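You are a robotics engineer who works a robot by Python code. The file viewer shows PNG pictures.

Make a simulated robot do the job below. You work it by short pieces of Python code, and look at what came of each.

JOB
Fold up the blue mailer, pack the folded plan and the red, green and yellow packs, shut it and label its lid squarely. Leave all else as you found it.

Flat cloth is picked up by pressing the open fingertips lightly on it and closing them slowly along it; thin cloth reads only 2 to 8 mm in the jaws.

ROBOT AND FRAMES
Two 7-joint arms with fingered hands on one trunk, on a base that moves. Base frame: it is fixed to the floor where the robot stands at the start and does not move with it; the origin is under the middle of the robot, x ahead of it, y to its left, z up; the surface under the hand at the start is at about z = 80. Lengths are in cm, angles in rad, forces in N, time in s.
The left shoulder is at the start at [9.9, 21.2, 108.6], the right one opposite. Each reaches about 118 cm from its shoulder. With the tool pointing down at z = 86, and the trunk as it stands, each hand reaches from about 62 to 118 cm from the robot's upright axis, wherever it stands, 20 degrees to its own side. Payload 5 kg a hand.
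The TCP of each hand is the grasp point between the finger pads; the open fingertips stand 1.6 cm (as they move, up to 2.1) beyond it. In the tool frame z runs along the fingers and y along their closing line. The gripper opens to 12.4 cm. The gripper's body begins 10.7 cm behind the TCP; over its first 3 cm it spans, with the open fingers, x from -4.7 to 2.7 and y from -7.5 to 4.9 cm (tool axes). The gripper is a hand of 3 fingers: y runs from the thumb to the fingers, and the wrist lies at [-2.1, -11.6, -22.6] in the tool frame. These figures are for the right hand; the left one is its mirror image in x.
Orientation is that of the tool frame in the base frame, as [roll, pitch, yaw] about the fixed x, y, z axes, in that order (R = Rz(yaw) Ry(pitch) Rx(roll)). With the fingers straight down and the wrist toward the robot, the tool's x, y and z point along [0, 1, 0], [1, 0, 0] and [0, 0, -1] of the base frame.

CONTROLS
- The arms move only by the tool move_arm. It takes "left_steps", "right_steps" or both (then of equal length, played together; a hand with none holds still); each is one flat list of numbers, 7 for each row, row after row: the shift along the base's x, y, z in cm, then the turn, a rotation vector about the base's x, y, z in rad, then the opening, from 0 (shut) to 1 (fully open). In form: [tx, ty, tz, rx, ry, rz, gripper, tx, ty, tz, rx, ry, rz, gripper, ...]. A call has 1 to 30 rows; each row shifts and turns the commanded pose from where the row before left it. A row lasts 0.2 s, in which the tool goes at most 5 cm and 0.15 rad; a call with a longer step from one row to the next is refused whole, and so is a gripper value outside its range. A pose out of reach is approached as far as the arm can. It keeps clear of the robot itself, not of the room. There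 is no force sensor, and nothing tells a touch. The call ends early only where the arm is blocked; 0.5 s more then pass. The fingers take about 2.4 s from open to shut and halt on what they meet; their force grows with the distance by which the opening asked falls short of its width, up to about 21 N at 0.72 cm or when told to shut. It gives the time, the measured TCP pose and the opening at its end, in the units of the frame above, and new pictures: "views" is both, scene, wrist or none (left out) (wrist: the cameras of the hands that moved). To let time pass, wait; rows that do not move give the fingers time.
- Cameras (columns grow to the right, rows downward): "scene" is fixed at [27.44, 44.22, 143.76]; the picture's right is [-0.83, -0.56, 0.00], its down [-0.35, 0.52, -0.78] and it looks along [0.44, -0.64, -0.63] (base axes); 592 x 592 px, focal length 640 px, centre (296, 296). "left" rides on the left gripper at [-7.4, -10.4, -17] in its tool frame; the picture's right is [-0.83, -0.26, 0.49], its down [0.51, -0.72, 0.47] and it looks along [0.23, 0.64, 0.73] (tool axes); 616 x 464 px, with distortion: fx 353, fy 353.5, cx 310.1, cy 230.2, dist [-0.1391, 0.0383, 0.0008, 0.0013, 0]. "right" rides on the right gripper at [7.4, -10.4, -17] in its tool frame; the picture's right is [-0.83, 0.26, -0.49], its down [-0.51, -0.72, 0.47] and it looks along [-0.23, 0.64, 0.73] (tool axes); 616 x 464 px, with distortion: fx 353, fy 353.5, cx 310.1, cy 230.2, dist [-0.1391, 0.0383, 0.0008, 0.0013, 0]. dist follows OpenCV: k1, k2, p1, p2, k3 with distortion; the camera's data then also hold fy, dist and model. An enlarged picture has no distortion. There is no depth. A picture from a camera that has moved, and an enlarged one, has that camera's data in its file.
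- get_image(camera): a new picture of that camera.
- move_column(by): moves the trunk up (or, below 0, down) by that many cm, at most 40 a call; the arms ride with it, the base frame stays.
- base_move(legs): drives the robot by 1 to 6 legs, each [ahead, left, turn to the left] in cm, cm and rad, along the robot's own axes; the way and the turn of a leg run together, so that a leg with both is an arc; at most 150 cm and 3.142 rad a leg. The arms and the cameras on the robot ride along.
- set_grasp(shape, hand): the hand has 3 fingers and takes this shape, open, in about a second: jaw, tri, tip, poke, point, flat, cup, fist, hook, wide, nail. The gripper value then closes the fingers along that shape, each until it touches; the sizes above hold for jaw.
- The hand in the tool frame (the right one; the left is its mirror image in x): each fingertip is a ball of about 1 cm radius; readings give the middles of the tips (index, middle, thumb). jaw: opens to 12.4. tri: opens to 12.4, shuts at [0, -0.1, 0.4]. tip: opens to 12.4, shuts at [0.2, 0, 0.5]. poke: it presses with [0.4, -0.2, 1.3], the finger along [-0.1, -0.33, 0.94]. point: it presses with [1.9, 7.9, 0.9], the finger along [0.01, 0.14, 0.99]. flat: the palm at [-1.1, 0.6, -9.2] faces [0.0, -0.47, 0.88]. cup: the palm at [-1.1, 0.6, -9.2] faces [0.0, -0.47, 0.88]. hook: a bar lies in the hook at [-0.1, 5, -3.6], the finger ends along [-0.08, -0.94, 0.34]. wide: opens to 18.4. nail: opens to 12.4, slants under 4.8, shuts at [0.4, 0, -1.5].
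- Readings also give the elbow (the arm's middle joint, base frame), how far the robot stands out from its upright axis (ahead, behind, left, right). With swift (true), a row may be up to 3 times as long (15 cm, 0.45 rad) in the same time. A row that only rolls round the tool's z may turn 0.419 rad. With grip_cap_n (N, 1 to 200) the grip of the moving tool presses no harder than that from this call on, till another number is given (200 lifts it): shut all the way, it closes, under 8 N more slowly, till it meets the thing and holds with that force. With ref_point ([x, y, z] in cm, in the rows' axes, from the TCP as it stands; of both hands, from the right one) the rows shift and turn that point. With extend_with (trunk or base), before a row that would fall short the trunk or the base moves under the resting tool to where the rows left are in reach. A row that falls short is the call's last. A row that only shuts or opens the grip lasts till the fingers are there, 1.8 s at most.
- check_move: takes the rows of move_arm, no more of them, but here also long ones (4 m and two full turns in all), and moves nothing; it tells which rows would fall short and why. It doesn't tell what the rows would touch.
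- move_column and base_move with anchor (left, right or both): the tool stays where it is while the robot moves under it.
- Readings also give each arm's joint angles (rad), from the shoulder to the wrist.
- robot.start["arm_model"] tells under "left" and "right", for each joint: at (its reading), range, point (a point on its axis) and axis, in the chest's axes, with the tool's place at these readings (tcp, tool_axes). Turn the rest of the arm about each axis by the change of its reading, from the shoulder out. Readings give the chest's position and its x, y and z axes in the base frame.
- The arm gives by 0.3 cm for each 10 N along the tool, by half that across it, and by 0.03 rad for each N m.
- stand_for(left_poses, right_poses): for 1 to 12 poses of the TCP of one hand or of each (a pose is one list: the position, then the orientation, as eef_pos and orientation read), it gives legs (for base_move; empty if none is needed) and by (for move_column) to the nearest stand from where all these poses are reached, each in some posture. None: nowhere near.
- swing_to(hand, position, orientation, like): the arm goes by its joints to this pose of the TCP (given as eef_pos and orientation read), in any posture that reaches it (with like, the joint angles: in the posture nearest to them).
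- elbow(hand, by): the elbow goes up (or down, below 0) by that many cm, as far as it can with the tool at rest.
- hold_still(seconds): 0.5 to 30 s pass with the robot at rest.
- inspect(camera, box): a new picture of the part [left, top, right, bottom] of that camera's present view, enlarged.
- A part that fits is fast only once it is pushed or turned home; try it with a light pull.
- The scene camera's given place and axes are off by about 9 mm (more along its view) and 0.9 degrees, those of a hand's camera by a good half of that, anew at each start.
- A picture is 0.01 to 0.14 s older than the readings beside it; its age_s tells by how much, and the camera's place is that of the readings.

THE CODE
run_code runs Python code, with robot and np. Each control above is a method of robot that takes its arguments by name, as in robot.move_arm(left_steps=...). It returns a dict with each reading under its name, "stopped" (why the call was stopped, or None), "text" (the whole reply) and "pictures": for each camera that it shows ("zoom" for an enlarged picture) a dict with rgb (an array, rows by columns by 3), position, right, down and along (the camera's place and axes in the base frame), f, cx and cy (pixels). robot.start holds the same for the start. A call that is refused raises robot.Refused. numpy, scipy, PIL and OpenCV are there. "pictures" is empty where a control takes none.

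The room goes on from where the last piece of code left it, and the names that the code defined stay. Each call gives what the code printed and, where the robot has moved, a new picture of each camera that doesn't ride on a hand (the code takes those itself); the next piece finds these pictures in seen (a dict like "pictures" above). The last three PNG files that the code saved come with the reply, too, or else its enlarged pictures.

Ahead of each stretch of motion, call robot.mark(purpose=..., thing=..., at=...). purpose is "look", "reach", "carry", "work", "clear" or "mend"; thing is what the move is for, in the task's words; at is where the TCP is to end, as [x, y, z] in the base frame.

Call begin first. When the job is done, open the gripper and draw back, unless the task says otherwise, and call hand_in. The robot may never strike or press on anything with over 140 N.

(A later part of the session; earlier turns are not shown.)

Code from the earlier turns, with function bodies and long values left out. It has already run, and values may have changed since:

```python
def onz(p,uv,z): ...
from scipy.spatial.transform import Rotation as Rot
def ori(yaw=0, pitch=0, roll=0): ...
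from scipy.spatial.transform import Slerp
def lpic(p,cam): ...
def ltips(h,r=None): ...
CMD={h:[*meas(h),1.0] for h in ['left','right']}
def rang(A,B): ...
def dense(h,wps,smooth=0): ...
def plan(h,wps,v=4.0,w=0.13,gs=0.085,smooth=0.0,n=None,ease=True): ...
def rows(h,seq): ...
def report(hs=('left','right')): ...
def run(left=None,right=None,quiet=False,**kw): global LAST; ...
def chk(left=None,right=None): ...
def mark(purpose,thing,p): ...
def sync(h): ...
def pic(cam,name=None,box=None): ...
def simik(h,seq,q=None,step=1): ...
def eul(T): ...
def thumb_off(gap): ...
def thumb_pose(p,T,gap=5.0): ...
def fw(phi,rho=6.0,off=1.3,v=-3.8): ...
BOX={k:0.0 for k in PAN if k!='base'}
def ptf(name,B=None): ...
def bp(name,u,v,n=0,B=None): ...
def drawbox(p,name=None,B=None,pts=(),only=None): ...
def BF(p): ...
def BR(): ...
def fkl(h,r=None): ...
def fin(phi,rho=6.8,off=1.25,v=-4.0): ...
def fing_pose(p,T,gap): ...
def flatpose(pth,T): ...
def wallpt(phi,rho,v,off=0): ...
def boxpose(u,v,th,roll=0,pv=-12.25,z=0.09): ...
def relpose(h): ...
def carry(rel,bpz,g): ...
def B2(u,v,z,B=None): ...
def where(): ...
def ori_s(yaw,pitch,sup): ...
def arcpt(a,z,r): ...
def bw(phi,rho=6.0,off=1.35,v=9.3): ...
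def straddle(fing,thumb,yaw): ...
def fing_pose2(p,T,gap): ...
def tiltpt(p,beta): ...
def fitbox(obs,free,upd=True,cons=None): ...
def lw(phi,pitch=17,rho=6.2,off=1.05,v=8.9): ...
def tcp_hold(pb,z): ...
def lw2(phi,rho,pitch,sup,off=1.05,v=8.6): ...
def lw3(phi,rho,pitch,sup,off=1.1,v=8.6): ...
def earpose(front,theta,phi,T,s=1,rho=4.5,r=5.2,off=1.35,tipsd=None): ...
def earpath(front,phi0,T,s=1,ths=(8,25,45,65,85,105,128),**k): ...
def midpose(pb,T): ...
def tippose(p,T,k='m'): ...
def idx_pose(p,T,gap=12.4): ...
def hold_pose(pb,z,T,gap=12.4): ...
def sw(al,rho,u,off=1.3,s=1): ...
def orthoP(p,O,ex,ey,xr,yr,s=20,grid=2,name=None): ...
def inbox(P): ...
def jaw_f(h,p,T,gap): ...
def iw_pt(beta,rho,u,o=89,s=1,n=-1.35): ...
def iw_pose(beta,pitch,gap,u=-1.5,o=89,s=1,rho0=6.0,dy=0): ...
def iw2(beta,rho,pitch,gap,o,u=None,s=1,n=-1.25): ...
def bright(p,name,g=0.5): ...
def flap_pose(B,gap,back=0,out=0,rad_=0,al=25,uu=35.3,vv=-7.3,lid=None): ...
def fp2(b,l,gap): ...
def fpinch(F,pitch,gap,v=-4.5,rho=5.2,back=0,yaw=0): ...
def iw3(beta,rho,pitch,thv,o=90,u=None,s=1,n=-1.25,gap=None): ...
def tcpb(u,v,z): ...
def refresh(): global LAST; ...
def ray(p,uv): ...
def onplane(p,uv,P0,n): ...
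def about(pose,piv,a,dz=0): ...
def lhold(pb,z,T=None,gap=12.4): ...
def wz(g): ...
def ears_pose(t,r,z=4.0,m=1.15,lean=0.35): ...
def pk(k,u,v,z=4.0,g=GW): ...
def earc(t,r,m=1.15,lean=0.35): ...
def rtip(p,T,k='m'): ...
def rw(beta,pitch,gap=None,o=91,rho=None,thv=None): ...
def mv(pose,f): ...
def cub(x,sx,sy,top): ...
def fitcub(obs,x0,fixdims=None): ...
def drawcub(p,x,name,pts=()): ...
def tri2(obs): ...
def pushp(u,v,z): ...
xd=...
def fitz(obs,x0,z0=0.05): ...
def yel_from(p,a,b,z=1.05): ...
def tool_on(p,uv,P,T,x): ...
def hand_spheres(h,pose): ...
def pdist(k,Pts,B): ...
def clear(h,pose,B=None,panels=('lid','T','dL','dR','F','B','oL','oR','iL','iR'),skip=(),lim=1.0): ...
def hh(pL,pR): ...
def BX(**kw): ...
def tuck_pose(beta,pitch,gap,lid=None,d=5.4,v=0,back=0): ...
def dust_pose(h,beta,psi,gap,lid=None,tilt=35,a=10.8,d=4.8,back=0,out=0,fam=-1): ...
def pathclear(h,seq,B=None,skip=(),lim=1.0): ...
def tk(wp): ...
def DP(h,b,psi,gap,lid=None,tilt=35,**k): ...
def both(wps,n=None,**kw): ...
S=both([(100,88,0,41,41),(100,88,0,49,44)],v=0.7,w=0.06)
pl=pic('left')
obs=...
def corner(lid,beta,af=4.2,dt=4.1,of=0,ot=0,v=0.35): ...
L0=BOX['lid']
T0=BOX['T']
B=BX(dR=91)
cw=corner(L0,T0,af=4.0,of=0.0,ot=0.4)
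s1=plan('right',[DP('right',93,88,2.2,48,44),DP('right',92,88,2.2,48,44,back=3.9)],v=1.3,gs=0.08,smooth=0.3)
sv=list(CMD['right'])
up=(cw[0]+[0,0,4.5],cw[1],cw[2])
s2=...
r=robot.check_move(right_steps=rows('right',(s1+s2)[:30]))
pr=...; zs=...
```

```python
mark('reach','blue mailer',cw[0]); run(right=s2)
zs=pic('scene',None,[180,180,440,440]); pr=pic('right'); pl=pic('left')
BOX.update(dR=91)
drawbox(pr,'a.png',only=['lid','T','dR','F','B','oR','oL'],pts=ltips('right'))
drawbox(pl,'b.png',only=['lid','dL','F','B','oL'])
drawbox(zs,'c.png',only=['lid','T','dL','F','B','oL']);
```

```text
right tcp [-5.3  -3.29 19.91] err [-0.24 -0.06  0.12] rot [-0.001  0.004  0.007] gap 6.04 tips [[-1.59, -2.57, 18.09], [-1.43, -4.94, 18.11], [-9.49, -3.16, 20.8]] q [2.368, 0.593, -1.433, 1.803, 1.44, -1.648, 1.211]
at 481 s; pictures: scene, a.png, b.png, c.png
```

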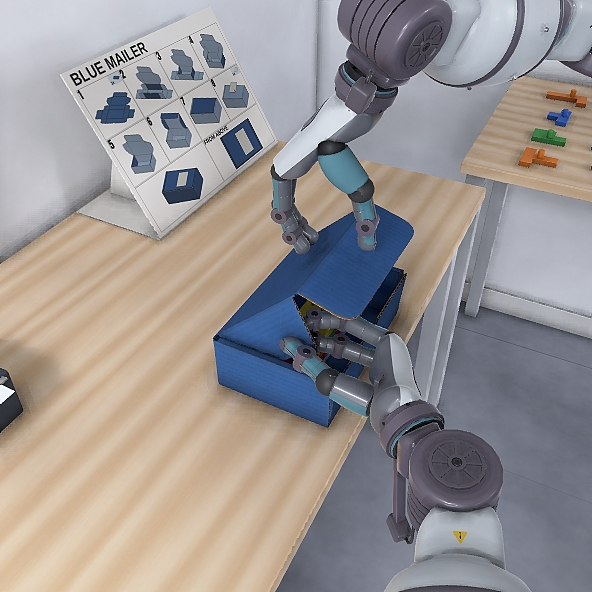

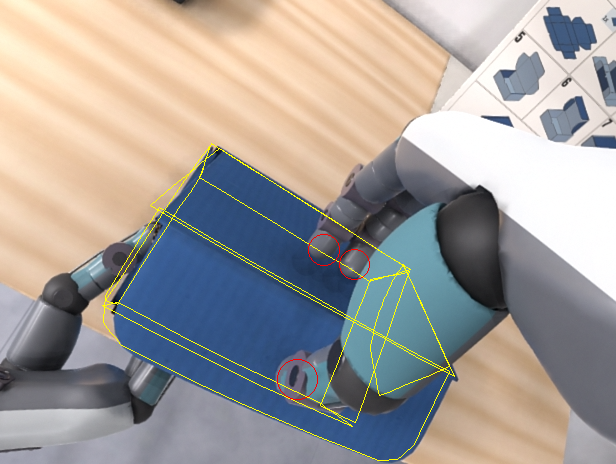

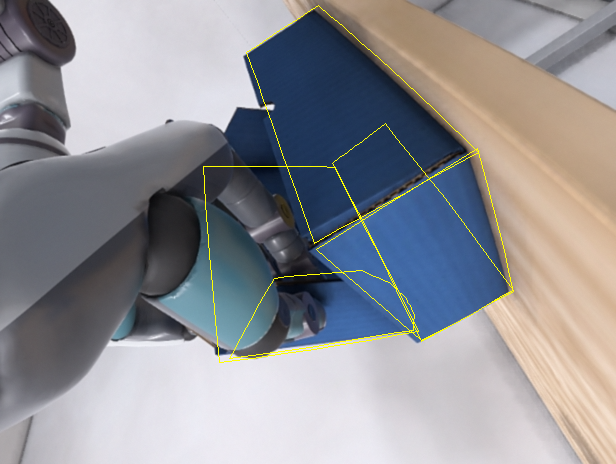

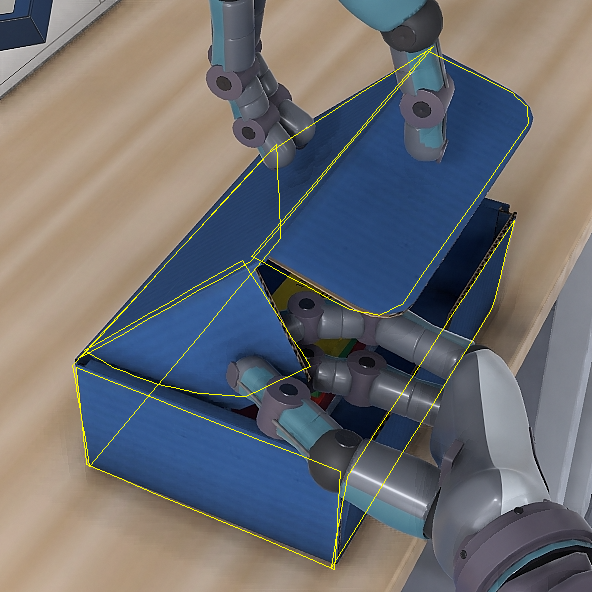

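```python
obs=[(zs,'base',-8.15,12.4,-0.3,(338,566)),(zs,'base',8.15,12.4,-0.3,(89,467)),(pl,'base',-8.15,12.4,-0.3,(470,151)),(pl,'F',-15.73,12.1,-0.3,(308,247)),(pl,'F',-15.73,-12.1,-0.3,(244,57)),
     (zs,'lid',31.4,11.25,-0.15,(259,263)),(pl,'lid',31.4,11.25,-0.15,(217,354)),(pr,'lid',31.4,-11.25,-0.15,(457,379)),(pr,'B',15.9,12.1,-0.3,(216,146)),(zs,'T',38.1,10.2,-0.15,(392,316)),(zs,'T',38.1,-10.2,-0.15,(529,103))]
fitbox(obs,['u','v','th','lid','T'])
R,t=ptf('dL',BX(dL=92)); print([((p-t)@R).round(2) for p in ltips('left')])
L0=BOX['lid']; T0=BOX['T']
cw=corner(L0,T0,af=4.0,of=-0.1,ot=0.3); cw=(cw[0]+[0.2,0,-0.1],cw[1],CMD['right'][2])
run(right=plan('right',[cw],v=0.6))
R,t=ptf('lid'); print([((p-t)@R).round(2) for p in ltips('right')[:2]]); R,t=ptf('T'); print(((ltips('right')[2]-t)@R).round(2))
PL,TL,_=CMD['left']
sL=plan('left',[(PL-TL[:,1]*0.2,TL,2.2/12.4),(PL-TL[:,1]*0.2-TL[:,2]*4.0,TL,2.2/12.4)],v=1.3,gs=0.08,smooth=0.3)
pathclear('left',sL,BX(dL=92),lim=0.6)
```

```text
{'u': -2.4, 'v': -4.05, 'th': -0.32, 'lid': 49.23, 'T': 56.74} res [[0, 2], [-3, -1], [7, -9], [0, -16], [3, -5], [1, -1], [3, 0], [-1, -2], [0, -4], [-1, -2], [2, 2]]
[array([25.72, 16.99,  0.86]), array([27.69, 15.32,  1.  ]), array([26.36, 16.35, -0.98])]
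right tcp [-5.19 -3.53 18.15] err [-0.15  0.16  0.05] rot [-0.003  0.006 -0.001] gap 6.12 tips [[-1.46, -2.78, 16.37], [-1.29, -5.15, 16.41], [-9.4, -3.43, 18.99]] q [2.347, 0.607, -1.44, 1.826, 1.407, -1.628, 1.208]
[array([27.24,  1.28, -1.07]), array([27.13, -1.09, -1.22])]
[35.5   0.58 -1.51]
left 0 [-5.1  6.7 11.3] {'dL': ('thb0.0', -0.2)}
left 1 [-5.1  6.8 11.3] {'dL': ('thb0.0', 0.3)}
left 4 [-7.5  7.  11.2] {'table': ('cam', 1.6)}
left 5 [-8.7  7.1 11.2] {'table': ('cam', 1.5)}
left 6 [-9.1  7.1 11.2] {'table': ('cam', 1.5)}
at 483 s; pictures: scene
```

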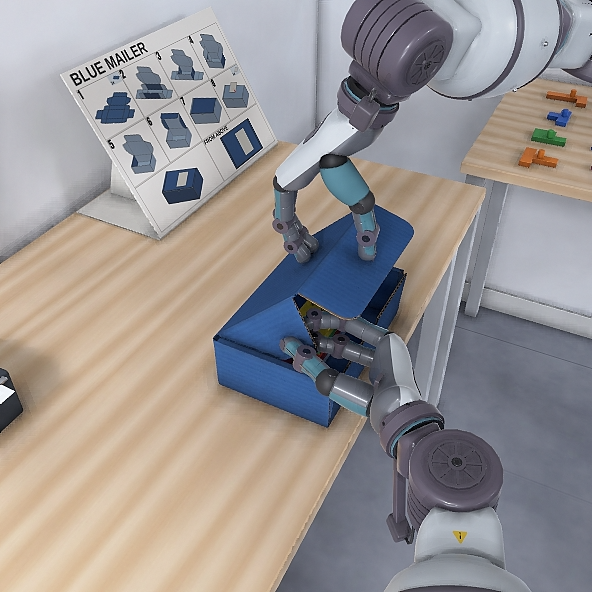

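```python
sv=list(CMD['left']); CMD['left']=list(sL[-1])
Tl=ori(180,-72)
Th=Slerp([0,1],Rot.from_matrix([ori(-100,0,72),Tl]))(0.5).as_matrix()
sL2=plan('left',[([-9.5,14,14],ori(-100,0,72),0.25),([-5,24,15],Th,0.3)],v=3,w=0.13,smooth=1.0)
CMD['left']=sv
pathclear('left',sL2,BX(dL=91),lim=0.8); simik('left',sL+sL2,step=3)
r=robot.check_move(left_steps=rows('left',sL+sL2)); print(r['text'])
if 'every row' in r['text']:
    mark('clear','blue mailer',sL2[-1][0]); run(left=sL+sL2)
    report(['right'])
    zs=pic('scene',None,[180,180,440,440]); pr=pic('right'); pl=pic('left')
    BOX.update(dL=91)
    drawbox(pr,'a.png',only=['lid','T','dR','F','B','oR','oL'])
    drawbox(pl,'b.png',only=['lid','T','dL','F','B','oL'])
    drawbox(zs,'c.png',only=['lid','T','dL','F','B','oL'])
```

```text
left 0 [-9.1  7.9 11.5] {'dL': ('idx0.0', 0.6)}
left 1 [-9.3 10.1 12.4] {'dL': ('idx0.0', 0.5)}
0 [-5.1  6.7 11.3] [ 1.51  1.01 -1.19  2.31 -0.31 -0.53 -0.16] 0.0 0.0 elbow [-45.  60.  11.]
3 [-6.3  7.  11.2] [ 1.45  1.01 -1.13  2.34 -0.28 -0.53 -0.22] 0.0 0.0 elbow [-46.  60.  10.]
6 [-9.1  7.1 11.2] [ 1.37  1.03 -1.08  2.4  -0.28 -0.56 -0.25] 0.0 0.0 elbow [-48.  61.   9.]
9 [-9.4 12.2 13.2] [ 1.67  1.23 -1.21  2.4   0.37 -0.4  -0.44] 0.0 0.0 elbow [-51.  65.  20.]
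12 [-8.  17.4 14.3] [ 1.9   1.3  -1.28  2.33  1.17 -0.5  -1.2 ] 0.0 0.0 elbow [-52.  66.  25.]
15 [-5.9 22.  14.8] [ 1.85  1.27 -1.12  2.26  1.34 -0.82 -1.59] 0.0 0.0 elbow [-51.  66.  24.]
17 [-5. 24. 15.] [ 1.83  1.25 -1.07  2.23  1.34 -0.96 -1.72] 0.0 0.0 elbow [-50.  66.  23.]
every row is in reach
left fingertips at the last pose, as now bent (base frame): [[56.2, 16.2, 94.0], [56.7, 14.4, 95.7], [56.7, 17.0, 95.8]]
left tcp [-5.17 23.73 15.11] err [-0.17 -0.27  0.11] rot [ 0.001  0.004 -0.006] gap 3.73 tips [[-5.68, 22.39, 12.62], [-5.28, 20.65, 14.14], [-3.96, 25.7, 16.94]] q [2.381, 1.278, -1.679, 2.232, 1.395, -0.791, -1.674]
right tcp [-5.07 -3.61 18.29] err [-0.03  0.08  0.19] rot [-0.004  0.003 -0.003] gap 6.47 tips [[-1.33, -2.86, 16.52], [-1.16, -5.24, 16.56], [-9.28, -3.5, 19.12]] q [2.361, 0.609, -1.456, 1.826, 1.415, -1.618, 1.21]
at 488 s; pictures: scene, a.png, b.png, c.png
```

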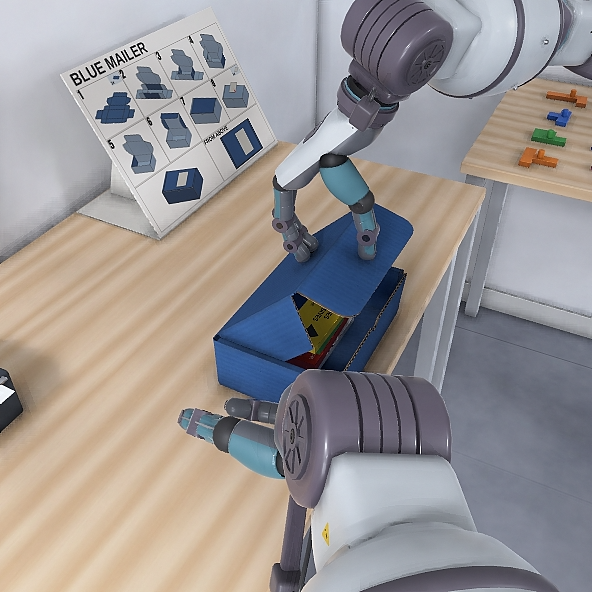

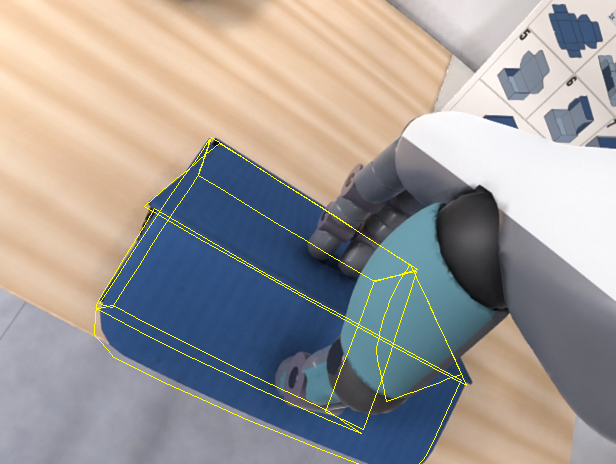

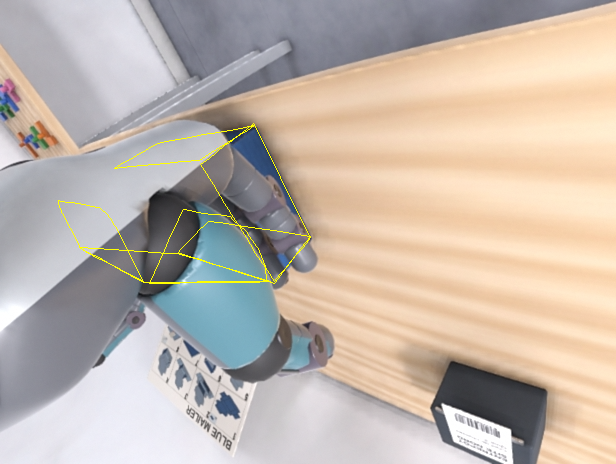

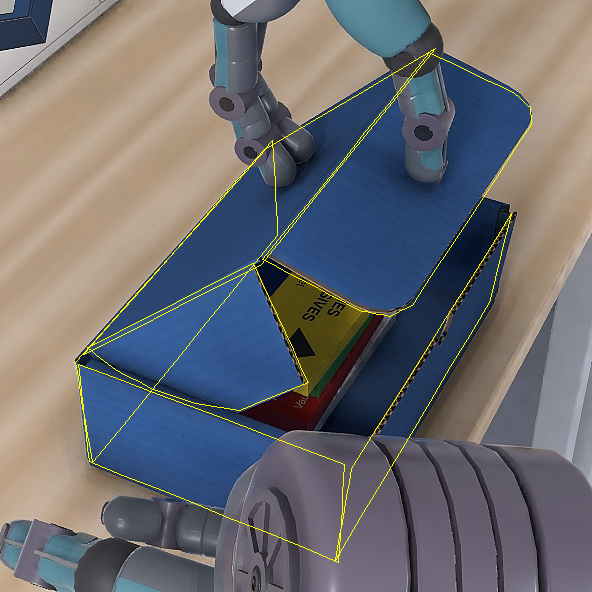

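```python
def cn(l,b,**k):
    P,T,G=corner(l,b,af=4.1,dt=4.1,**k); return (P+[0.15,0,-0.15],T,G)
wp=[cn(l,b) for l,b in [(50,63),(52,74),(54,85),(56,96),(58,107)]]
print(CMD['right'][2]*12.4,[(round(w[2]*12.4,2),round(np.degrees(np.arcsin(w[1][2,1])))) for w in wp])
s=plan('right',wp,v=0.7,w=0.09)
# opening only changes in steps of 0.33 cm or more
def stepgap(h,s,mn=0.33):
    g=CMD[h][2]; o=[]
    for i,(P,T,G) in enumerate(s):
        if abs(G-g)*12.4>=mn: g=G
        o.append((P,T,g))
    return o
s=stepgap('right',s); print([round(x[2]*12.4,2) for x in s])
mark('work','blue mailer',wp[-1][0]); run(right=s,grip_cap_n=200)
zs=pic('scene',None,[180,200,440,460]); pr=pic('right')
B=BX(lid=58,T=104)
drawbox(pr,'a.png',B,only=['lid','T','F','B','oR','oL'])
drawbox(zs,'c.png',B,only=['lid','T','dL','F','B','oL']);
```

```text
6.385314810704029 [(np.float64(6.19), -11), (np.float64(5.93), -3), (np.float64(5.6), 4), (np.float64(5.2), 12), (np.float64(4.73), 20)]
[6.39, 6.39, 6.02, 6.02, 5.63, 5.63, 5.12, 5.12, 4.73]
right tcp [-5.95 -3.64 14.5 ] err [-0.26  0.04 -0.03] rot [-0.001  0.002  0.004] gap 4.67 tips [[-2.55, -2.88, 15.14], [-2.6, -5.31, 15.07], [-9.21, -3.67, 12.93]] q [2.285, 0.712, -1.578, 2.248, 0.665, -1.541, 1.553]
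at 490 s; pictures: scene, a.png, c.png
```

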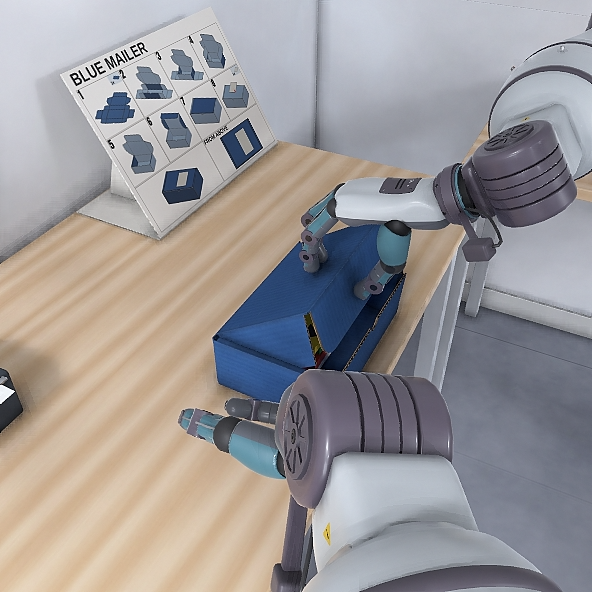

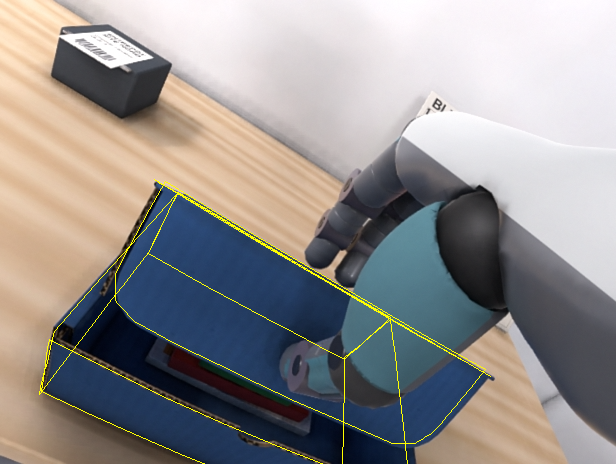

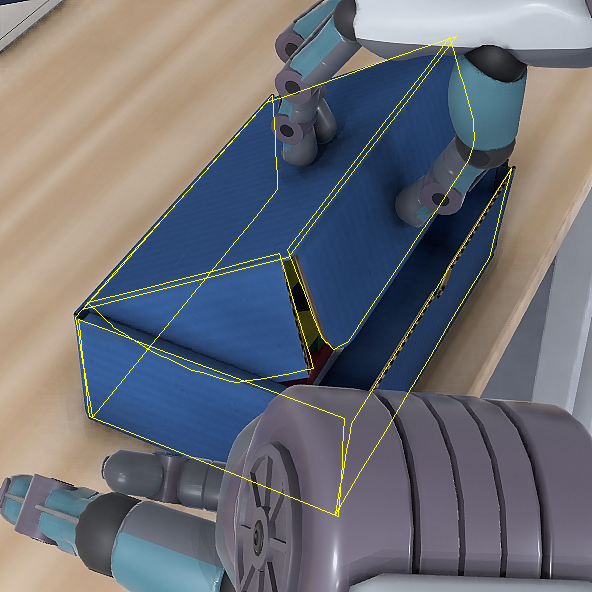

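```python
g=CMD['right'][2]
wp=[(P,T,g) for P,T,_ in [cn(l,107) for l in (63,68,73.5)]]
run(right=plan('right',wp,v=0.8,w=0.07))
zs=pic('scene',None,[180,200,440,460]); pr=pic('right')
B=BX(lid=73.5,T=104)
drawbox(pr,'a.png',B,only=['lid','T','F','oR','oL'])
drawbox(zs,'c.png',B,only=['lid','T','dL','F','B','oL']);
```

```text
right tcp [-7.42 -3.64 11.21] err [-0.34  0.03  0.1 ] rot [-0.002  0.001  0.005] gap 4.89 tips [[-4.32, -2.87, 12.74], [-4.4, -5.19, 12.77], [-9.99, -3.65, 8.97]] q [2.211, 0.714, -1.728, 2.368, 0.216, -1.62, 1.702]
at 492 s; pictures: scene, a.png, c.png
```

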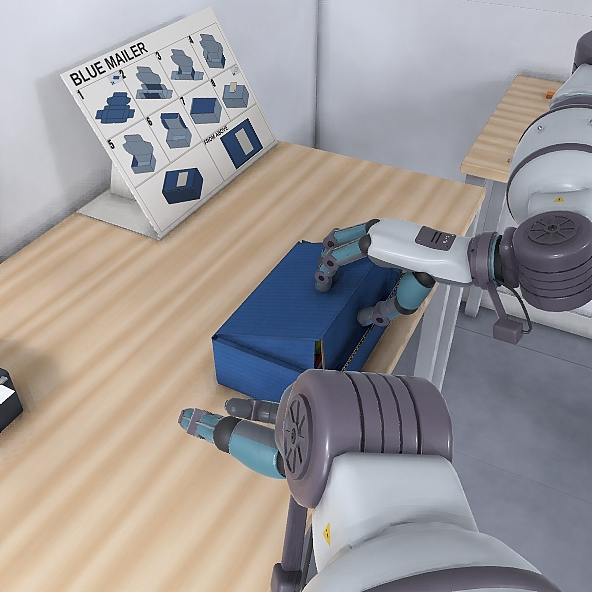

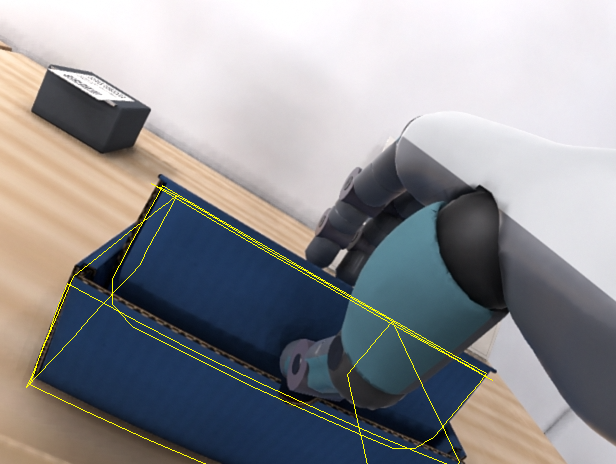

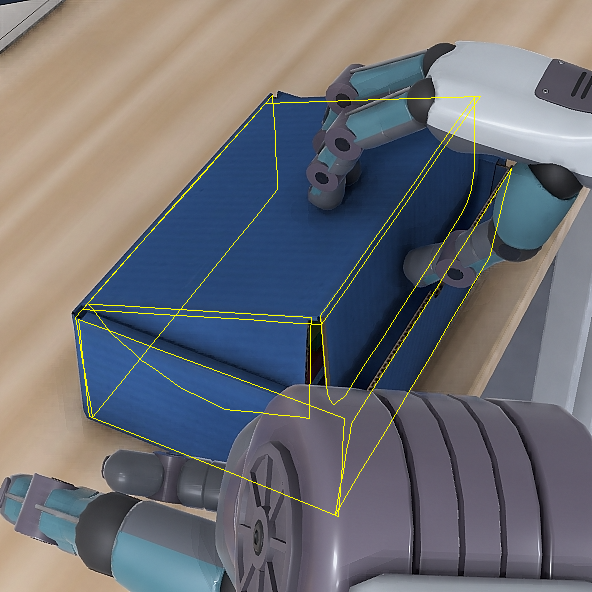

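```python
BOX.update(u=BOX['u']+0.35,lid=73,T=100)
def lidf(l,pitch,gap,a=11.3,v=0.0,n=-1.25):
    return jaw_f('right',bp('lid',15.9+a,v,n,BX(lid=l))+[0.15,0,-0.1],ori(BOX['th'],pitch),gap)
P,T,G=CMD['right']; pf=P+T@np.array([-0.35,G*6.2+0.95,0.45]); R,t=ptf('lid'); print(((pf-t)@R).round(2))
wp=[lidf(73.5,23,5.3,11.4),lidf(76,14,7.0,11.5),lidf(84,13,7.0,11.8),lidf(93.3,13,7.0,12.0)]
s=stepgap('right',plan('right',wp,v=0.9,w=0.09,gs=0.06))
run(right=s)
zs=pic('scene',None,[180,200,440,460]); pr=pic('right')
BOX.update(lid=93,T=86)
drawbox(pr,'a.png',only=['lid','F','oR','oL']); bright(pr,'b.png',0.6); bright(zs,'c.png',0.6)
```

```text
[27.44 -0.   -1.02]
right tcp [-9.85 -3.56  8.36] err [0.03 0.09 0.1 ] rot [ 0.003 -0.006  0.004] gap 6.99 tips [[-5.36, -2.77, 8.86], [-5.36, -5.21, 8.84], [-14.27, -3.56, 6.91]] q [2.218, 0.717, -1.618, 2.299, 0.679, -1.557, 1.606]
at 495 s; pictures: scene, a.png, b.png, c.png
```

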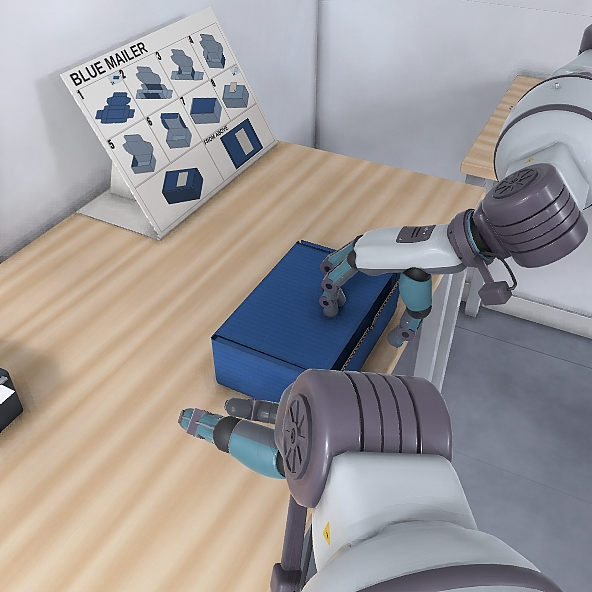

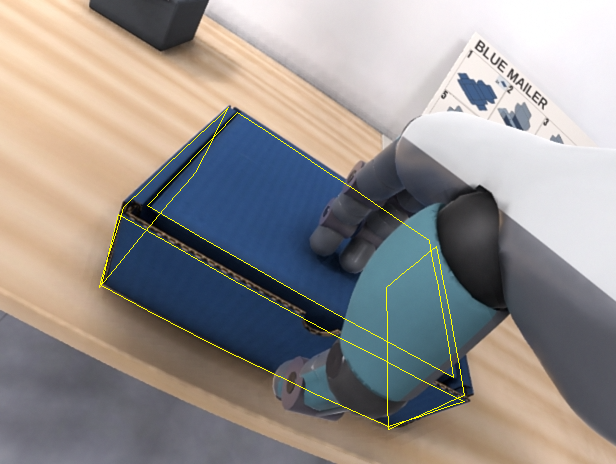

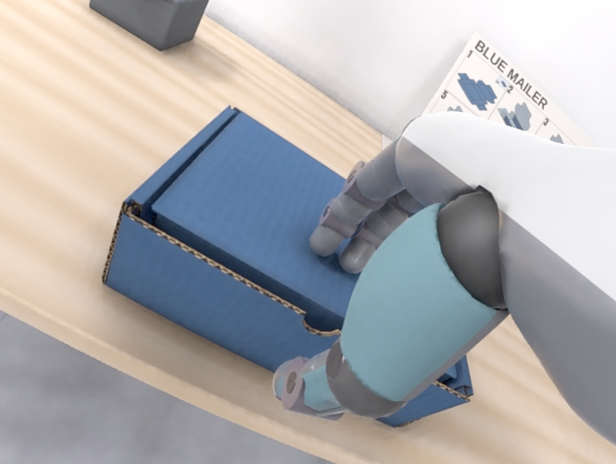

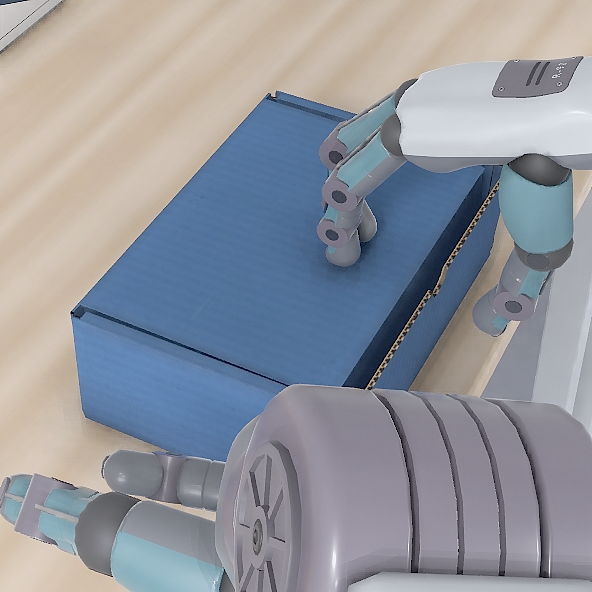

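```python
TLb=ori(180,-78)
Lp=(np.array([17.0,29.5,8.0]),TLb,3.5/12.4)
sL=plan('left',[([5,28,12],ori(185,-76),0.28),Lp],v=3,w=0.1,smooth=1.2)
P,T,G=CMD['right']
sR=plan('right',[(P+[0,-0.5,3],T,G),([-3,-9,15],ori(40,12),0.4),([3,-14,15],ori(82,10),0.2)],v=2.5,w=0.12,smooth=1.0)
N=max(len(sL),len(sR)); sL=plan('left',[([5,28,12],Slerp([0,1],Rot.from_matrix([CMD['left'][1],TLb]))(0.75).as_matrix(),0.3),Lp],smooth=1.2,n=N)
sR=stepgap('right',sR); sL=stepgap('left',sL)
pathclear('left',sL,lim=1.0); pathclear('right',sR[2:],lim=0.5); simik('left',sL,step=4); simik('right',sR,step=5)
r=robot.check_move(left_steps=rows('left',sL),right_steps=rows('right',sR)); print(r['text'])
if 'every row' in r['text']:
    mark('reach','label',[23.6,29.45,7.1]); run(left=sL,right=sR)
    zs=pic('scene','c.png',[180,200,440,460]); pr=pic('right','a.png'); pl=pic('left','b.png')
```

```text
0 [-4.6 24.2 14.9] [ 2.12  1.27 -1.41  2.22  1.35 -0.87 -1.7 ] 0.0 0.0 elbow [-50.  66.  28.]
4 [ 0.4 26.2 13.4] [ 1.92  1.15 -1.19  2.13  1.18 -1.1  -1.89] 0.0 0.0 elbow [-46.  64.  24.]
8 [ 6.1 28.  11.6] [ 1.95  1.06 -1.27  2.01  1.02 -1.18 -2.04] 0.0 0.0 elbow [-42.  61.  23.]
12 [14.2 29.1  8.9] [ 2.    0.95 -1.39  1.8   0.93 -1.14 -2.17] 0.0 0.0 elbow [-37.  58.  23.]
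14 [17.  29.5  8. ] [ 2.02  0.91 -1.43  1.72  0.91 -1.11 -2.21] 0.0 0.0 elbow [-36.  57.  24.]
0 [-9.9 -3.8  9.1] [ 2.17  0.72 -1.54  2.3   0.68 -1.59  1.56] 0.0 0.0 elbow [-30. -50.  28.]
5 [-5.3 -7.4 13.8] [ 2.    0.89 -1.23  2.17  0.95 -1.18  0.84] 0.0 0.0 elbow [-36. -56.  24.]
10 [ -0.2 -11.4  15. ] [ 1.88  0.86 -1.01  1.82  1.58 -1.1  -0.18] 0.0 0.0 elbow [-36. -56.  20.]
14 [  3. -14.  15.] [ 1.87  0.74 -0.91  1.52  1.84 -1.37 -0.73] 0.0 0.0 elbow [-32. -51.  19.]
every row is in reach
left fingertips at the last pose, as now bent (base frame): [[77.1, 25.1, 85.3], [77.4, 22.7, 85.4], [78.2, 24.4, 91.0]]
right fingertips at the last pose, as now bent (base frame): [[68.3, -15.9, 95.4], [70.7, -15.9, 95.4], [69.0, -24.9, 93.9]]
left tcp [16.79 29.18  8.19] err [-0.21 -0.32  0.19] rot [ 0.001 -0.001  0.003] gap 3.74 tips [[16.71, 29.94, 5.42], [16.71, 27.6, 5.37], [17.72, 29.18, 10.99]] q [2.321, 0.894, -1.826, 1.721, 0.997, -0.963, -2.075]
right tcp [  2.87 -13.98  15.12] err [-0.13  0.02  0.12] rot [ 0.004 -0.001  0.003] gap 2.54 tips [[2.3, -11.93, 15.03], [4.72, -11.97, 15.13], [2.67, -15.93, 14.46]] q [2.183, 0.834, -1.4, 1.522, 2.135, -1.133, -0.84]
at 498 s; pictures: scene, c.png, a.png, b.png
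```

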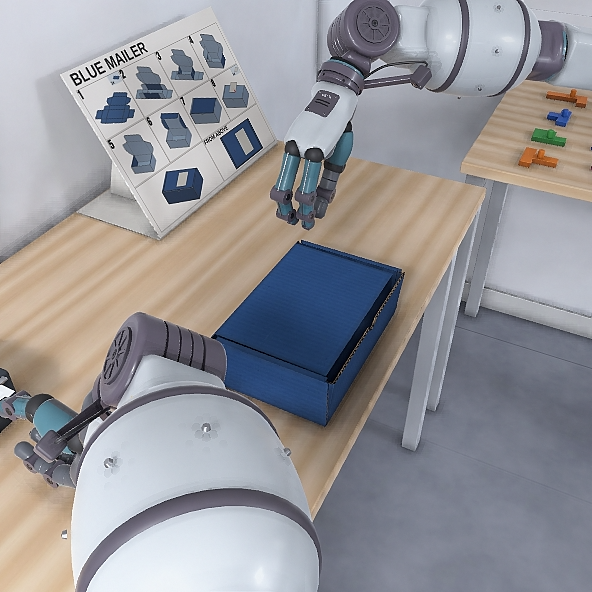

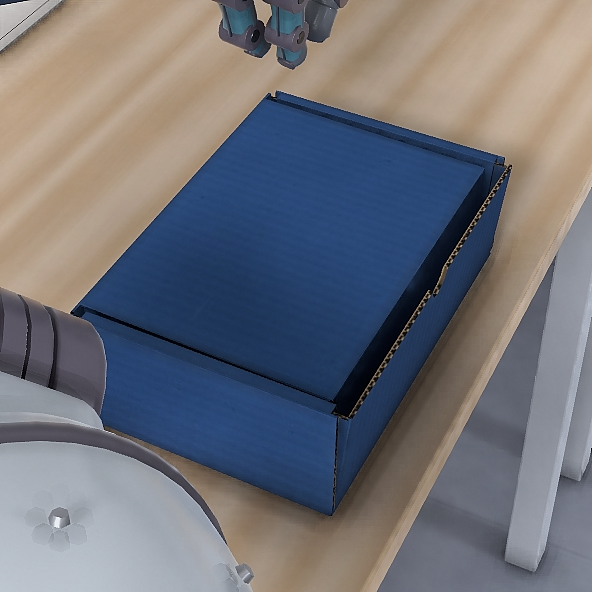

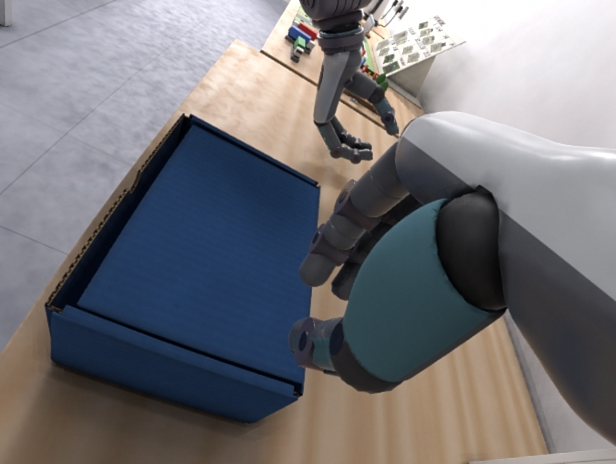

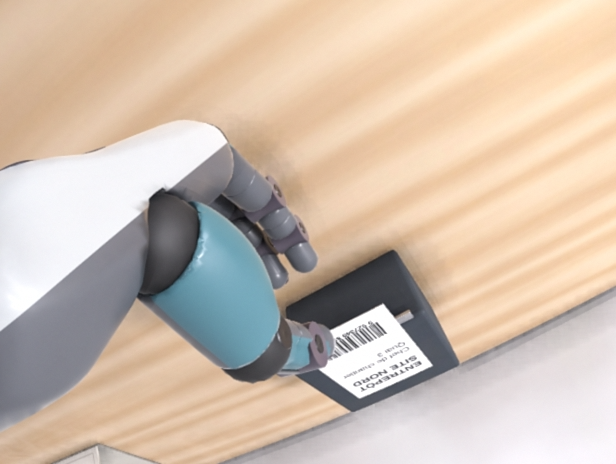

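```python
zl=pic('left','a.png',[290,270,470,420])
zr=pic('right',None,[30,95,350,430]); bright(zr,'b.png',0.55)
bright(zs,'c.png',0.6)
```

```text
at 498 s; pictures: a.png, b.png, c.png
```

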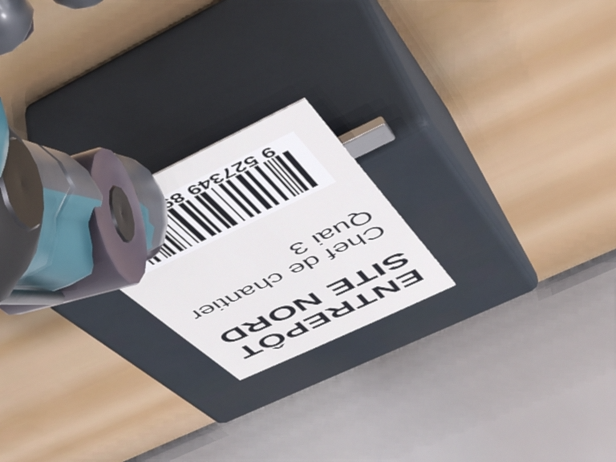

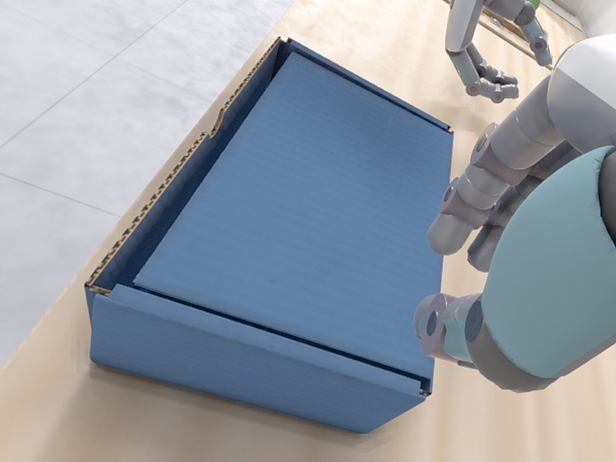

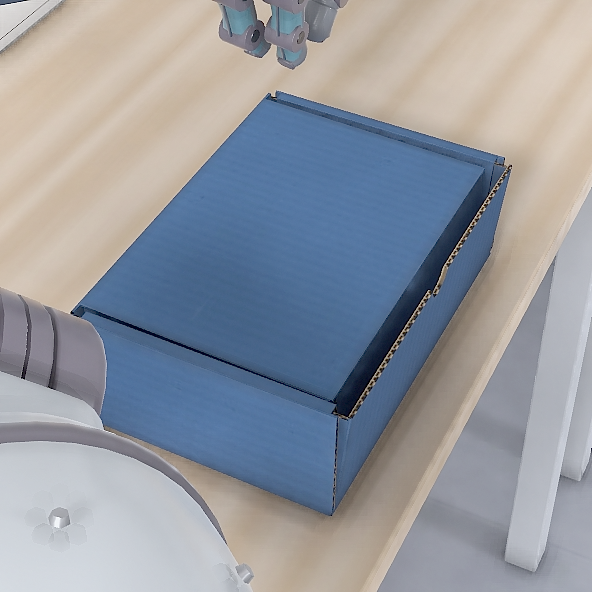

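```python
obs=[(zr,'lid',31.45,-11.25,-0.3,(133,283)),(zr,'lid',31.45,11.25,-0.3,(293,52)),(zr,'F',-15.73,-12.1,-0.3,(84,286)),(zr,'F',-15.73,12.1,-0.3,(279,38)),(zr,'B',15.9,-12.1,-0.3,(430,395)),(zr,'B',15.9,12.1,-0.3,(452,131)),(zr,'base',-8.15,-12.4,-0.3,(91,361)),(zr,'base',8.15,-12.4,-0.3,(364,433))]
fitbox(obs,['u','v','th','lid','F','B','z'],upd=False)
obs2=[(zs,'lid',31.45,11.25,-0.3,(335,400)),(zs,'lid',31.45,-11.25,-0.3,(487,168)),(zs,'F',-15.73,12.1,-0.3,(349,420)),(zs,'F',-15.73,-12.1,-0.3,(512,167)),(zs,'B',15.9,12.1,-0.3,(71,313)),(zs,'B',15.9,-12.1,-0.3,(268,94)),(zs,'base',-8.15,12.4,-0.3,(332,516))]
fitbox(obs2,['u','v','th','lid','F','B'],upd=False)
fitbox(obs+obs2,['u','v','th','lid','F','B'])
for k in [(31.45,11.25),(31.45,-11.25),(15.9,11.25),(15.9,-11.25)]: print(bp('lid',*k,-0.3).round(2))
for z in (6.9,7.1,7.3): print(z,[onz(zl,uv,z)[:2].round(2).tolist() for uv in [(305,97),(456,284),(240,380),(160,170),(118,289)]])
xd2=fitcub([(zl,1,1,1,(539,287)),(zl,1,-1,1,(220,423)),(zl,-1,1,1,(425,112)),(zl,-1,-1,0,(25,106))],xd)
```

```text
{'u': -1.98, 'v': -3.84, 'th': -0.65, 'lid': 93.04, 'F': 84.88, 'B': 88.55, 'z': -0.09} res [[0, -1], [-1, 0], [0, 0], [-1, -1], [0, -1], [1, 1], [0, 0], [0, 1]]
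{'u': -1.98, 'v': -4.24, 'th': -0.44, 'lid': 91.74, 'F': 85.37, 'B': 89.41} res [[-1, 1], [-1, -1], [1, 0], [-1, -1], [1, 0], [2, -2], [0, 1]]
{'u': -2.02, 'v': -4.03, 'th': -0.43, 'lid': 91.86, 'F': 85.58, 'B': 88.91} res [[-3, -1], [-2, -3], [0, 3], [-1, -1], [1, 1], [1, 0], [-3, 3], [1, 3], [-3, 2], [-2, 0], [0, 3], [-2, 1], [-2, 2], [0, 0], [-1, 4]]
[-9.34  7.28  7.78]
[ -9.5  -15.22   7.78]
[6.21 7.16 7.99]
[  6.04 -15.34   7.99]
6.9 [[22.85, 32.84], [34.9, 32.82], [35.02, 24.85], [22.87, 28.61], [26.96, 24.84]]
7.1 [[22.59, 32.9], [34.48, 32.87], [34.6, 25.0], [22.6, 28.71], [26.64, 24.99]]
7.3 [[22.32, 32.95], [34.06, 32.93], [34.17, 25.16], [22.33, 28.82], [26.32, 25.15]]
[31.78 28.96 -0.88 11.79 12.06  6.94] [[0, 1], [1, -3], [1, 1], [-3, 0]]
at 498 s; pictures: none, as the robot has not moved
```

```python
BOX.update(u=-2.0,v=-3.9,th=-0.55)
Pl_=np.array([23.45,29.15,7.35])-TLb[:,2]*0.45+[0.2,0.3,-0.18]
s=stepgap('left',plan('left',[(Pl_+[-2.5,0,0.1],TLb,2.6/12.4),(Pl_,TLb,1.8/12.4)],v=1.3,smooth=0.4))
run(left=s)
zl=pic('left','a.png',[220,180,500,430]); zs=pic('scene','c.png',[0,350,100,450]); zr=pic('right','b.png',[310,60,450,200])
```

```text
left tcp [22.83 29.32  7.36] err [-0.38 -0.13  0.09] rot [ 0.001 -0.001  0.003] gap 1.95 tips [[22.97, 30.09, 5.87], [22.81, 27.86, 5.5], [23.33, 29.45, 8.9]] q [2.283, 0.796, -1.803, 1.522, 1.056, -0.909, -2.176]
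at 500 s; pictures: scene, a.png, c.png, b.png
```

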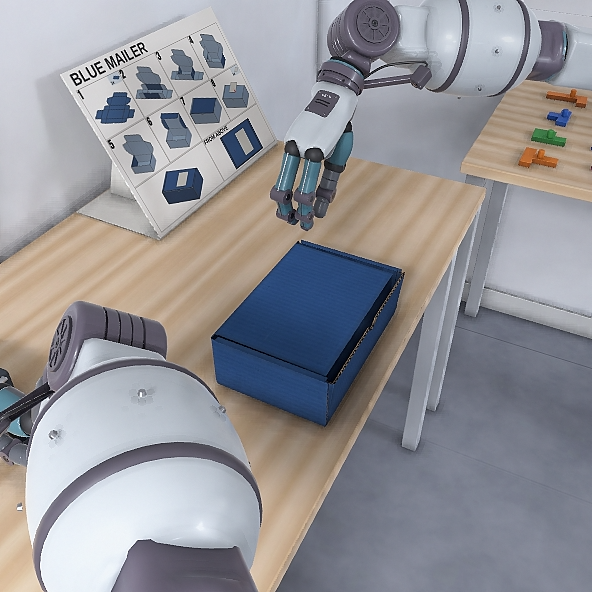

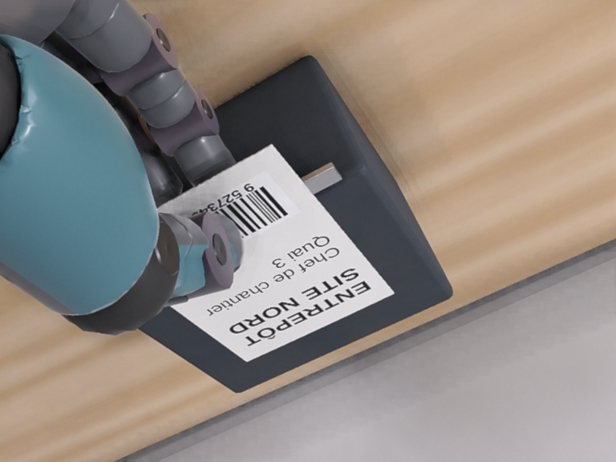

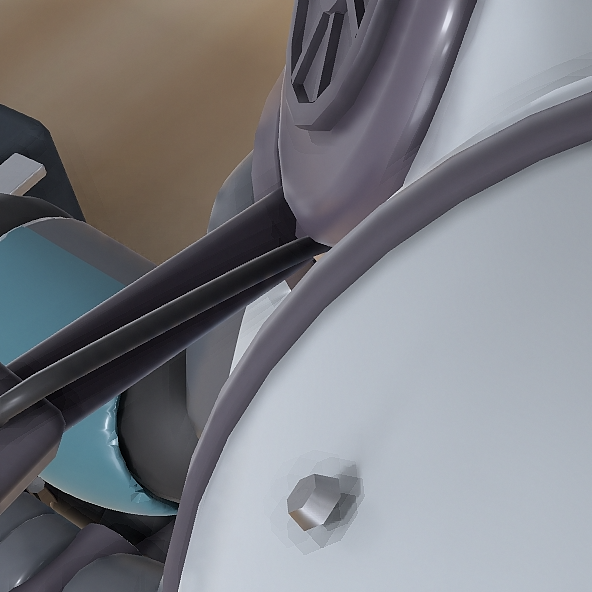

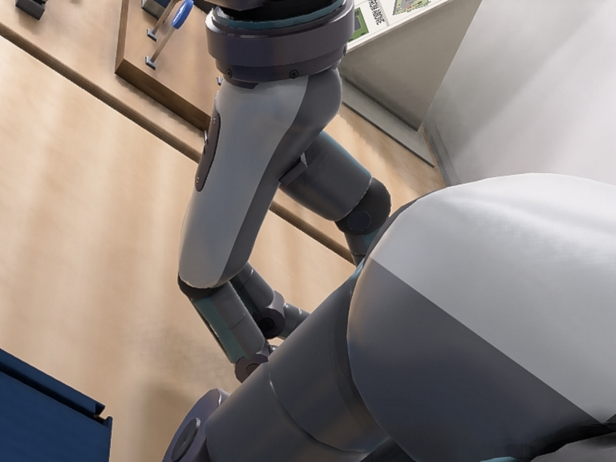

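```python
for z in (6.9,7.1,7.3,7.5): print(z,[onz(zl,uv,z)[:2].round(2).tolist() for uv in [(272,144),(394,292),(247,362),(158,208),(172,306)]])
```

```text
6.9 [[22.86, 32.82], [34.9, 32.82], [35.1, 24.77], [22.92, 27.99], [28.44, 24.84]]
7.1 [[22.66, 32.87], [34.54, 32.88], [34.74, 24.93], [22.73, 28.11], [28.16, 25.0]]
7.3 [[22.47, 32.93], [34.18, 32.93], [34.38, 25.1], [22.53, 28.23], [27.89, 25.16]]
7.5 [[22.27, 32.98], [33.82, 32.99], [34.02, 25.26], [22.33, 28.35], [27.62, 25.33]]
at 500 s; pictures: none, as the robot has not moved
```

```python
P1=Pl_+[0.55,0,-0.1]
run(left=[(P1,TLb,CMD['left'][2])],quiet=True)
run(left=[(P1,TLb,0.0)],grip_cap_n=10)
zl0=pic('left','a.png',[220,180,500,430])
TGT=BF([0.15,-1.88,0])
mark('carry','label',TGT+[-5,0,10.5])
run(left=plan('left',[(P1+[-0.6,0,1.2],TLb),(P1+[-2.0,0,3.0],TLb)],v=0.7,smooth=0.4))
zl=pic('left','b.png',[220,180,500,430])
```

```text
left tcp [23.62 29.27  7.37] err [-0.14 -0.18  0.2 ] rot [ 0.001  0.002 -0.001] gap 0.1 tips [[23.89, 29.99, 6.64], [23.88, 27.7, 6.57], [24.18, 29.24, 8.35]] q [2.297, 0.784, -1.82, 1.503, 1.072, -0.897, -2.18]
left tcp [21.56 29.26 10.36] err [-0.2  -0.19  0.19] rot [ 0.001  0.002 -0.001] gap 0.0 tips [[21.79, 30.08, 9.48], [21.93, 27.65, 9.5], [22.02, 29.26, 11.21]] q [2.332, 0.822, -1.803, 1.576, 1.08, -0.949, -2.175]
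at 505 s; pictures: scene, a.png, b.png
```

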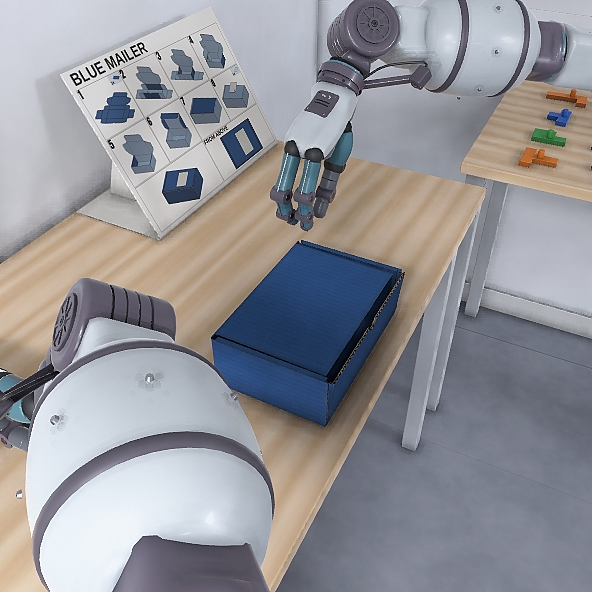

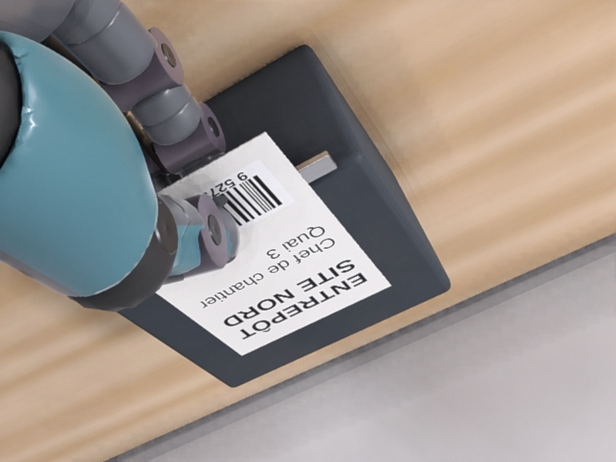

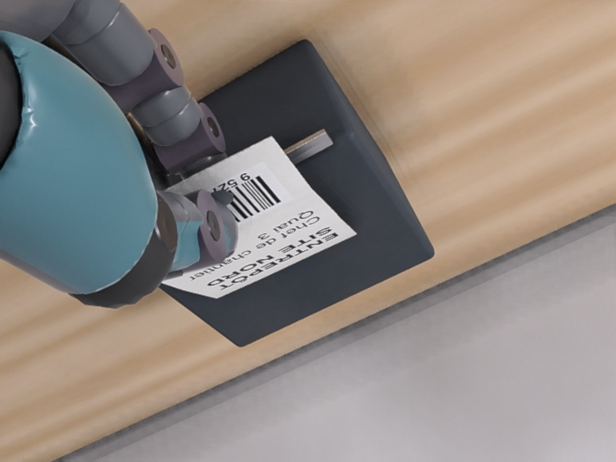

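```python
run(left=plan('left',[([17,28,15.5],TLb),([4,16,18.5],TLb)],v=2.2,smooth=1.0))
zl=pic('left','a.png',[180,150,460,400]); zs=pic('scene','c.png',[60,230,340,510]); pr=pic('right','b.png')
```

```text
left tcp [ 3.93 15.81 18.54] err [-0.07 -0.19  0.04] rot [0.001 0.001 0.005] gap 0.06 tips [[4.17, 16.8, 17.67], [4.16, 14.3, 17.72], [4.38, 15.81, 19.39]] q [2.475, 0.826, -1.761, 2.077, 1.038, -1.293, -1.78]
at 508 s; pictures: scene, a.png, c.png, b.png
```

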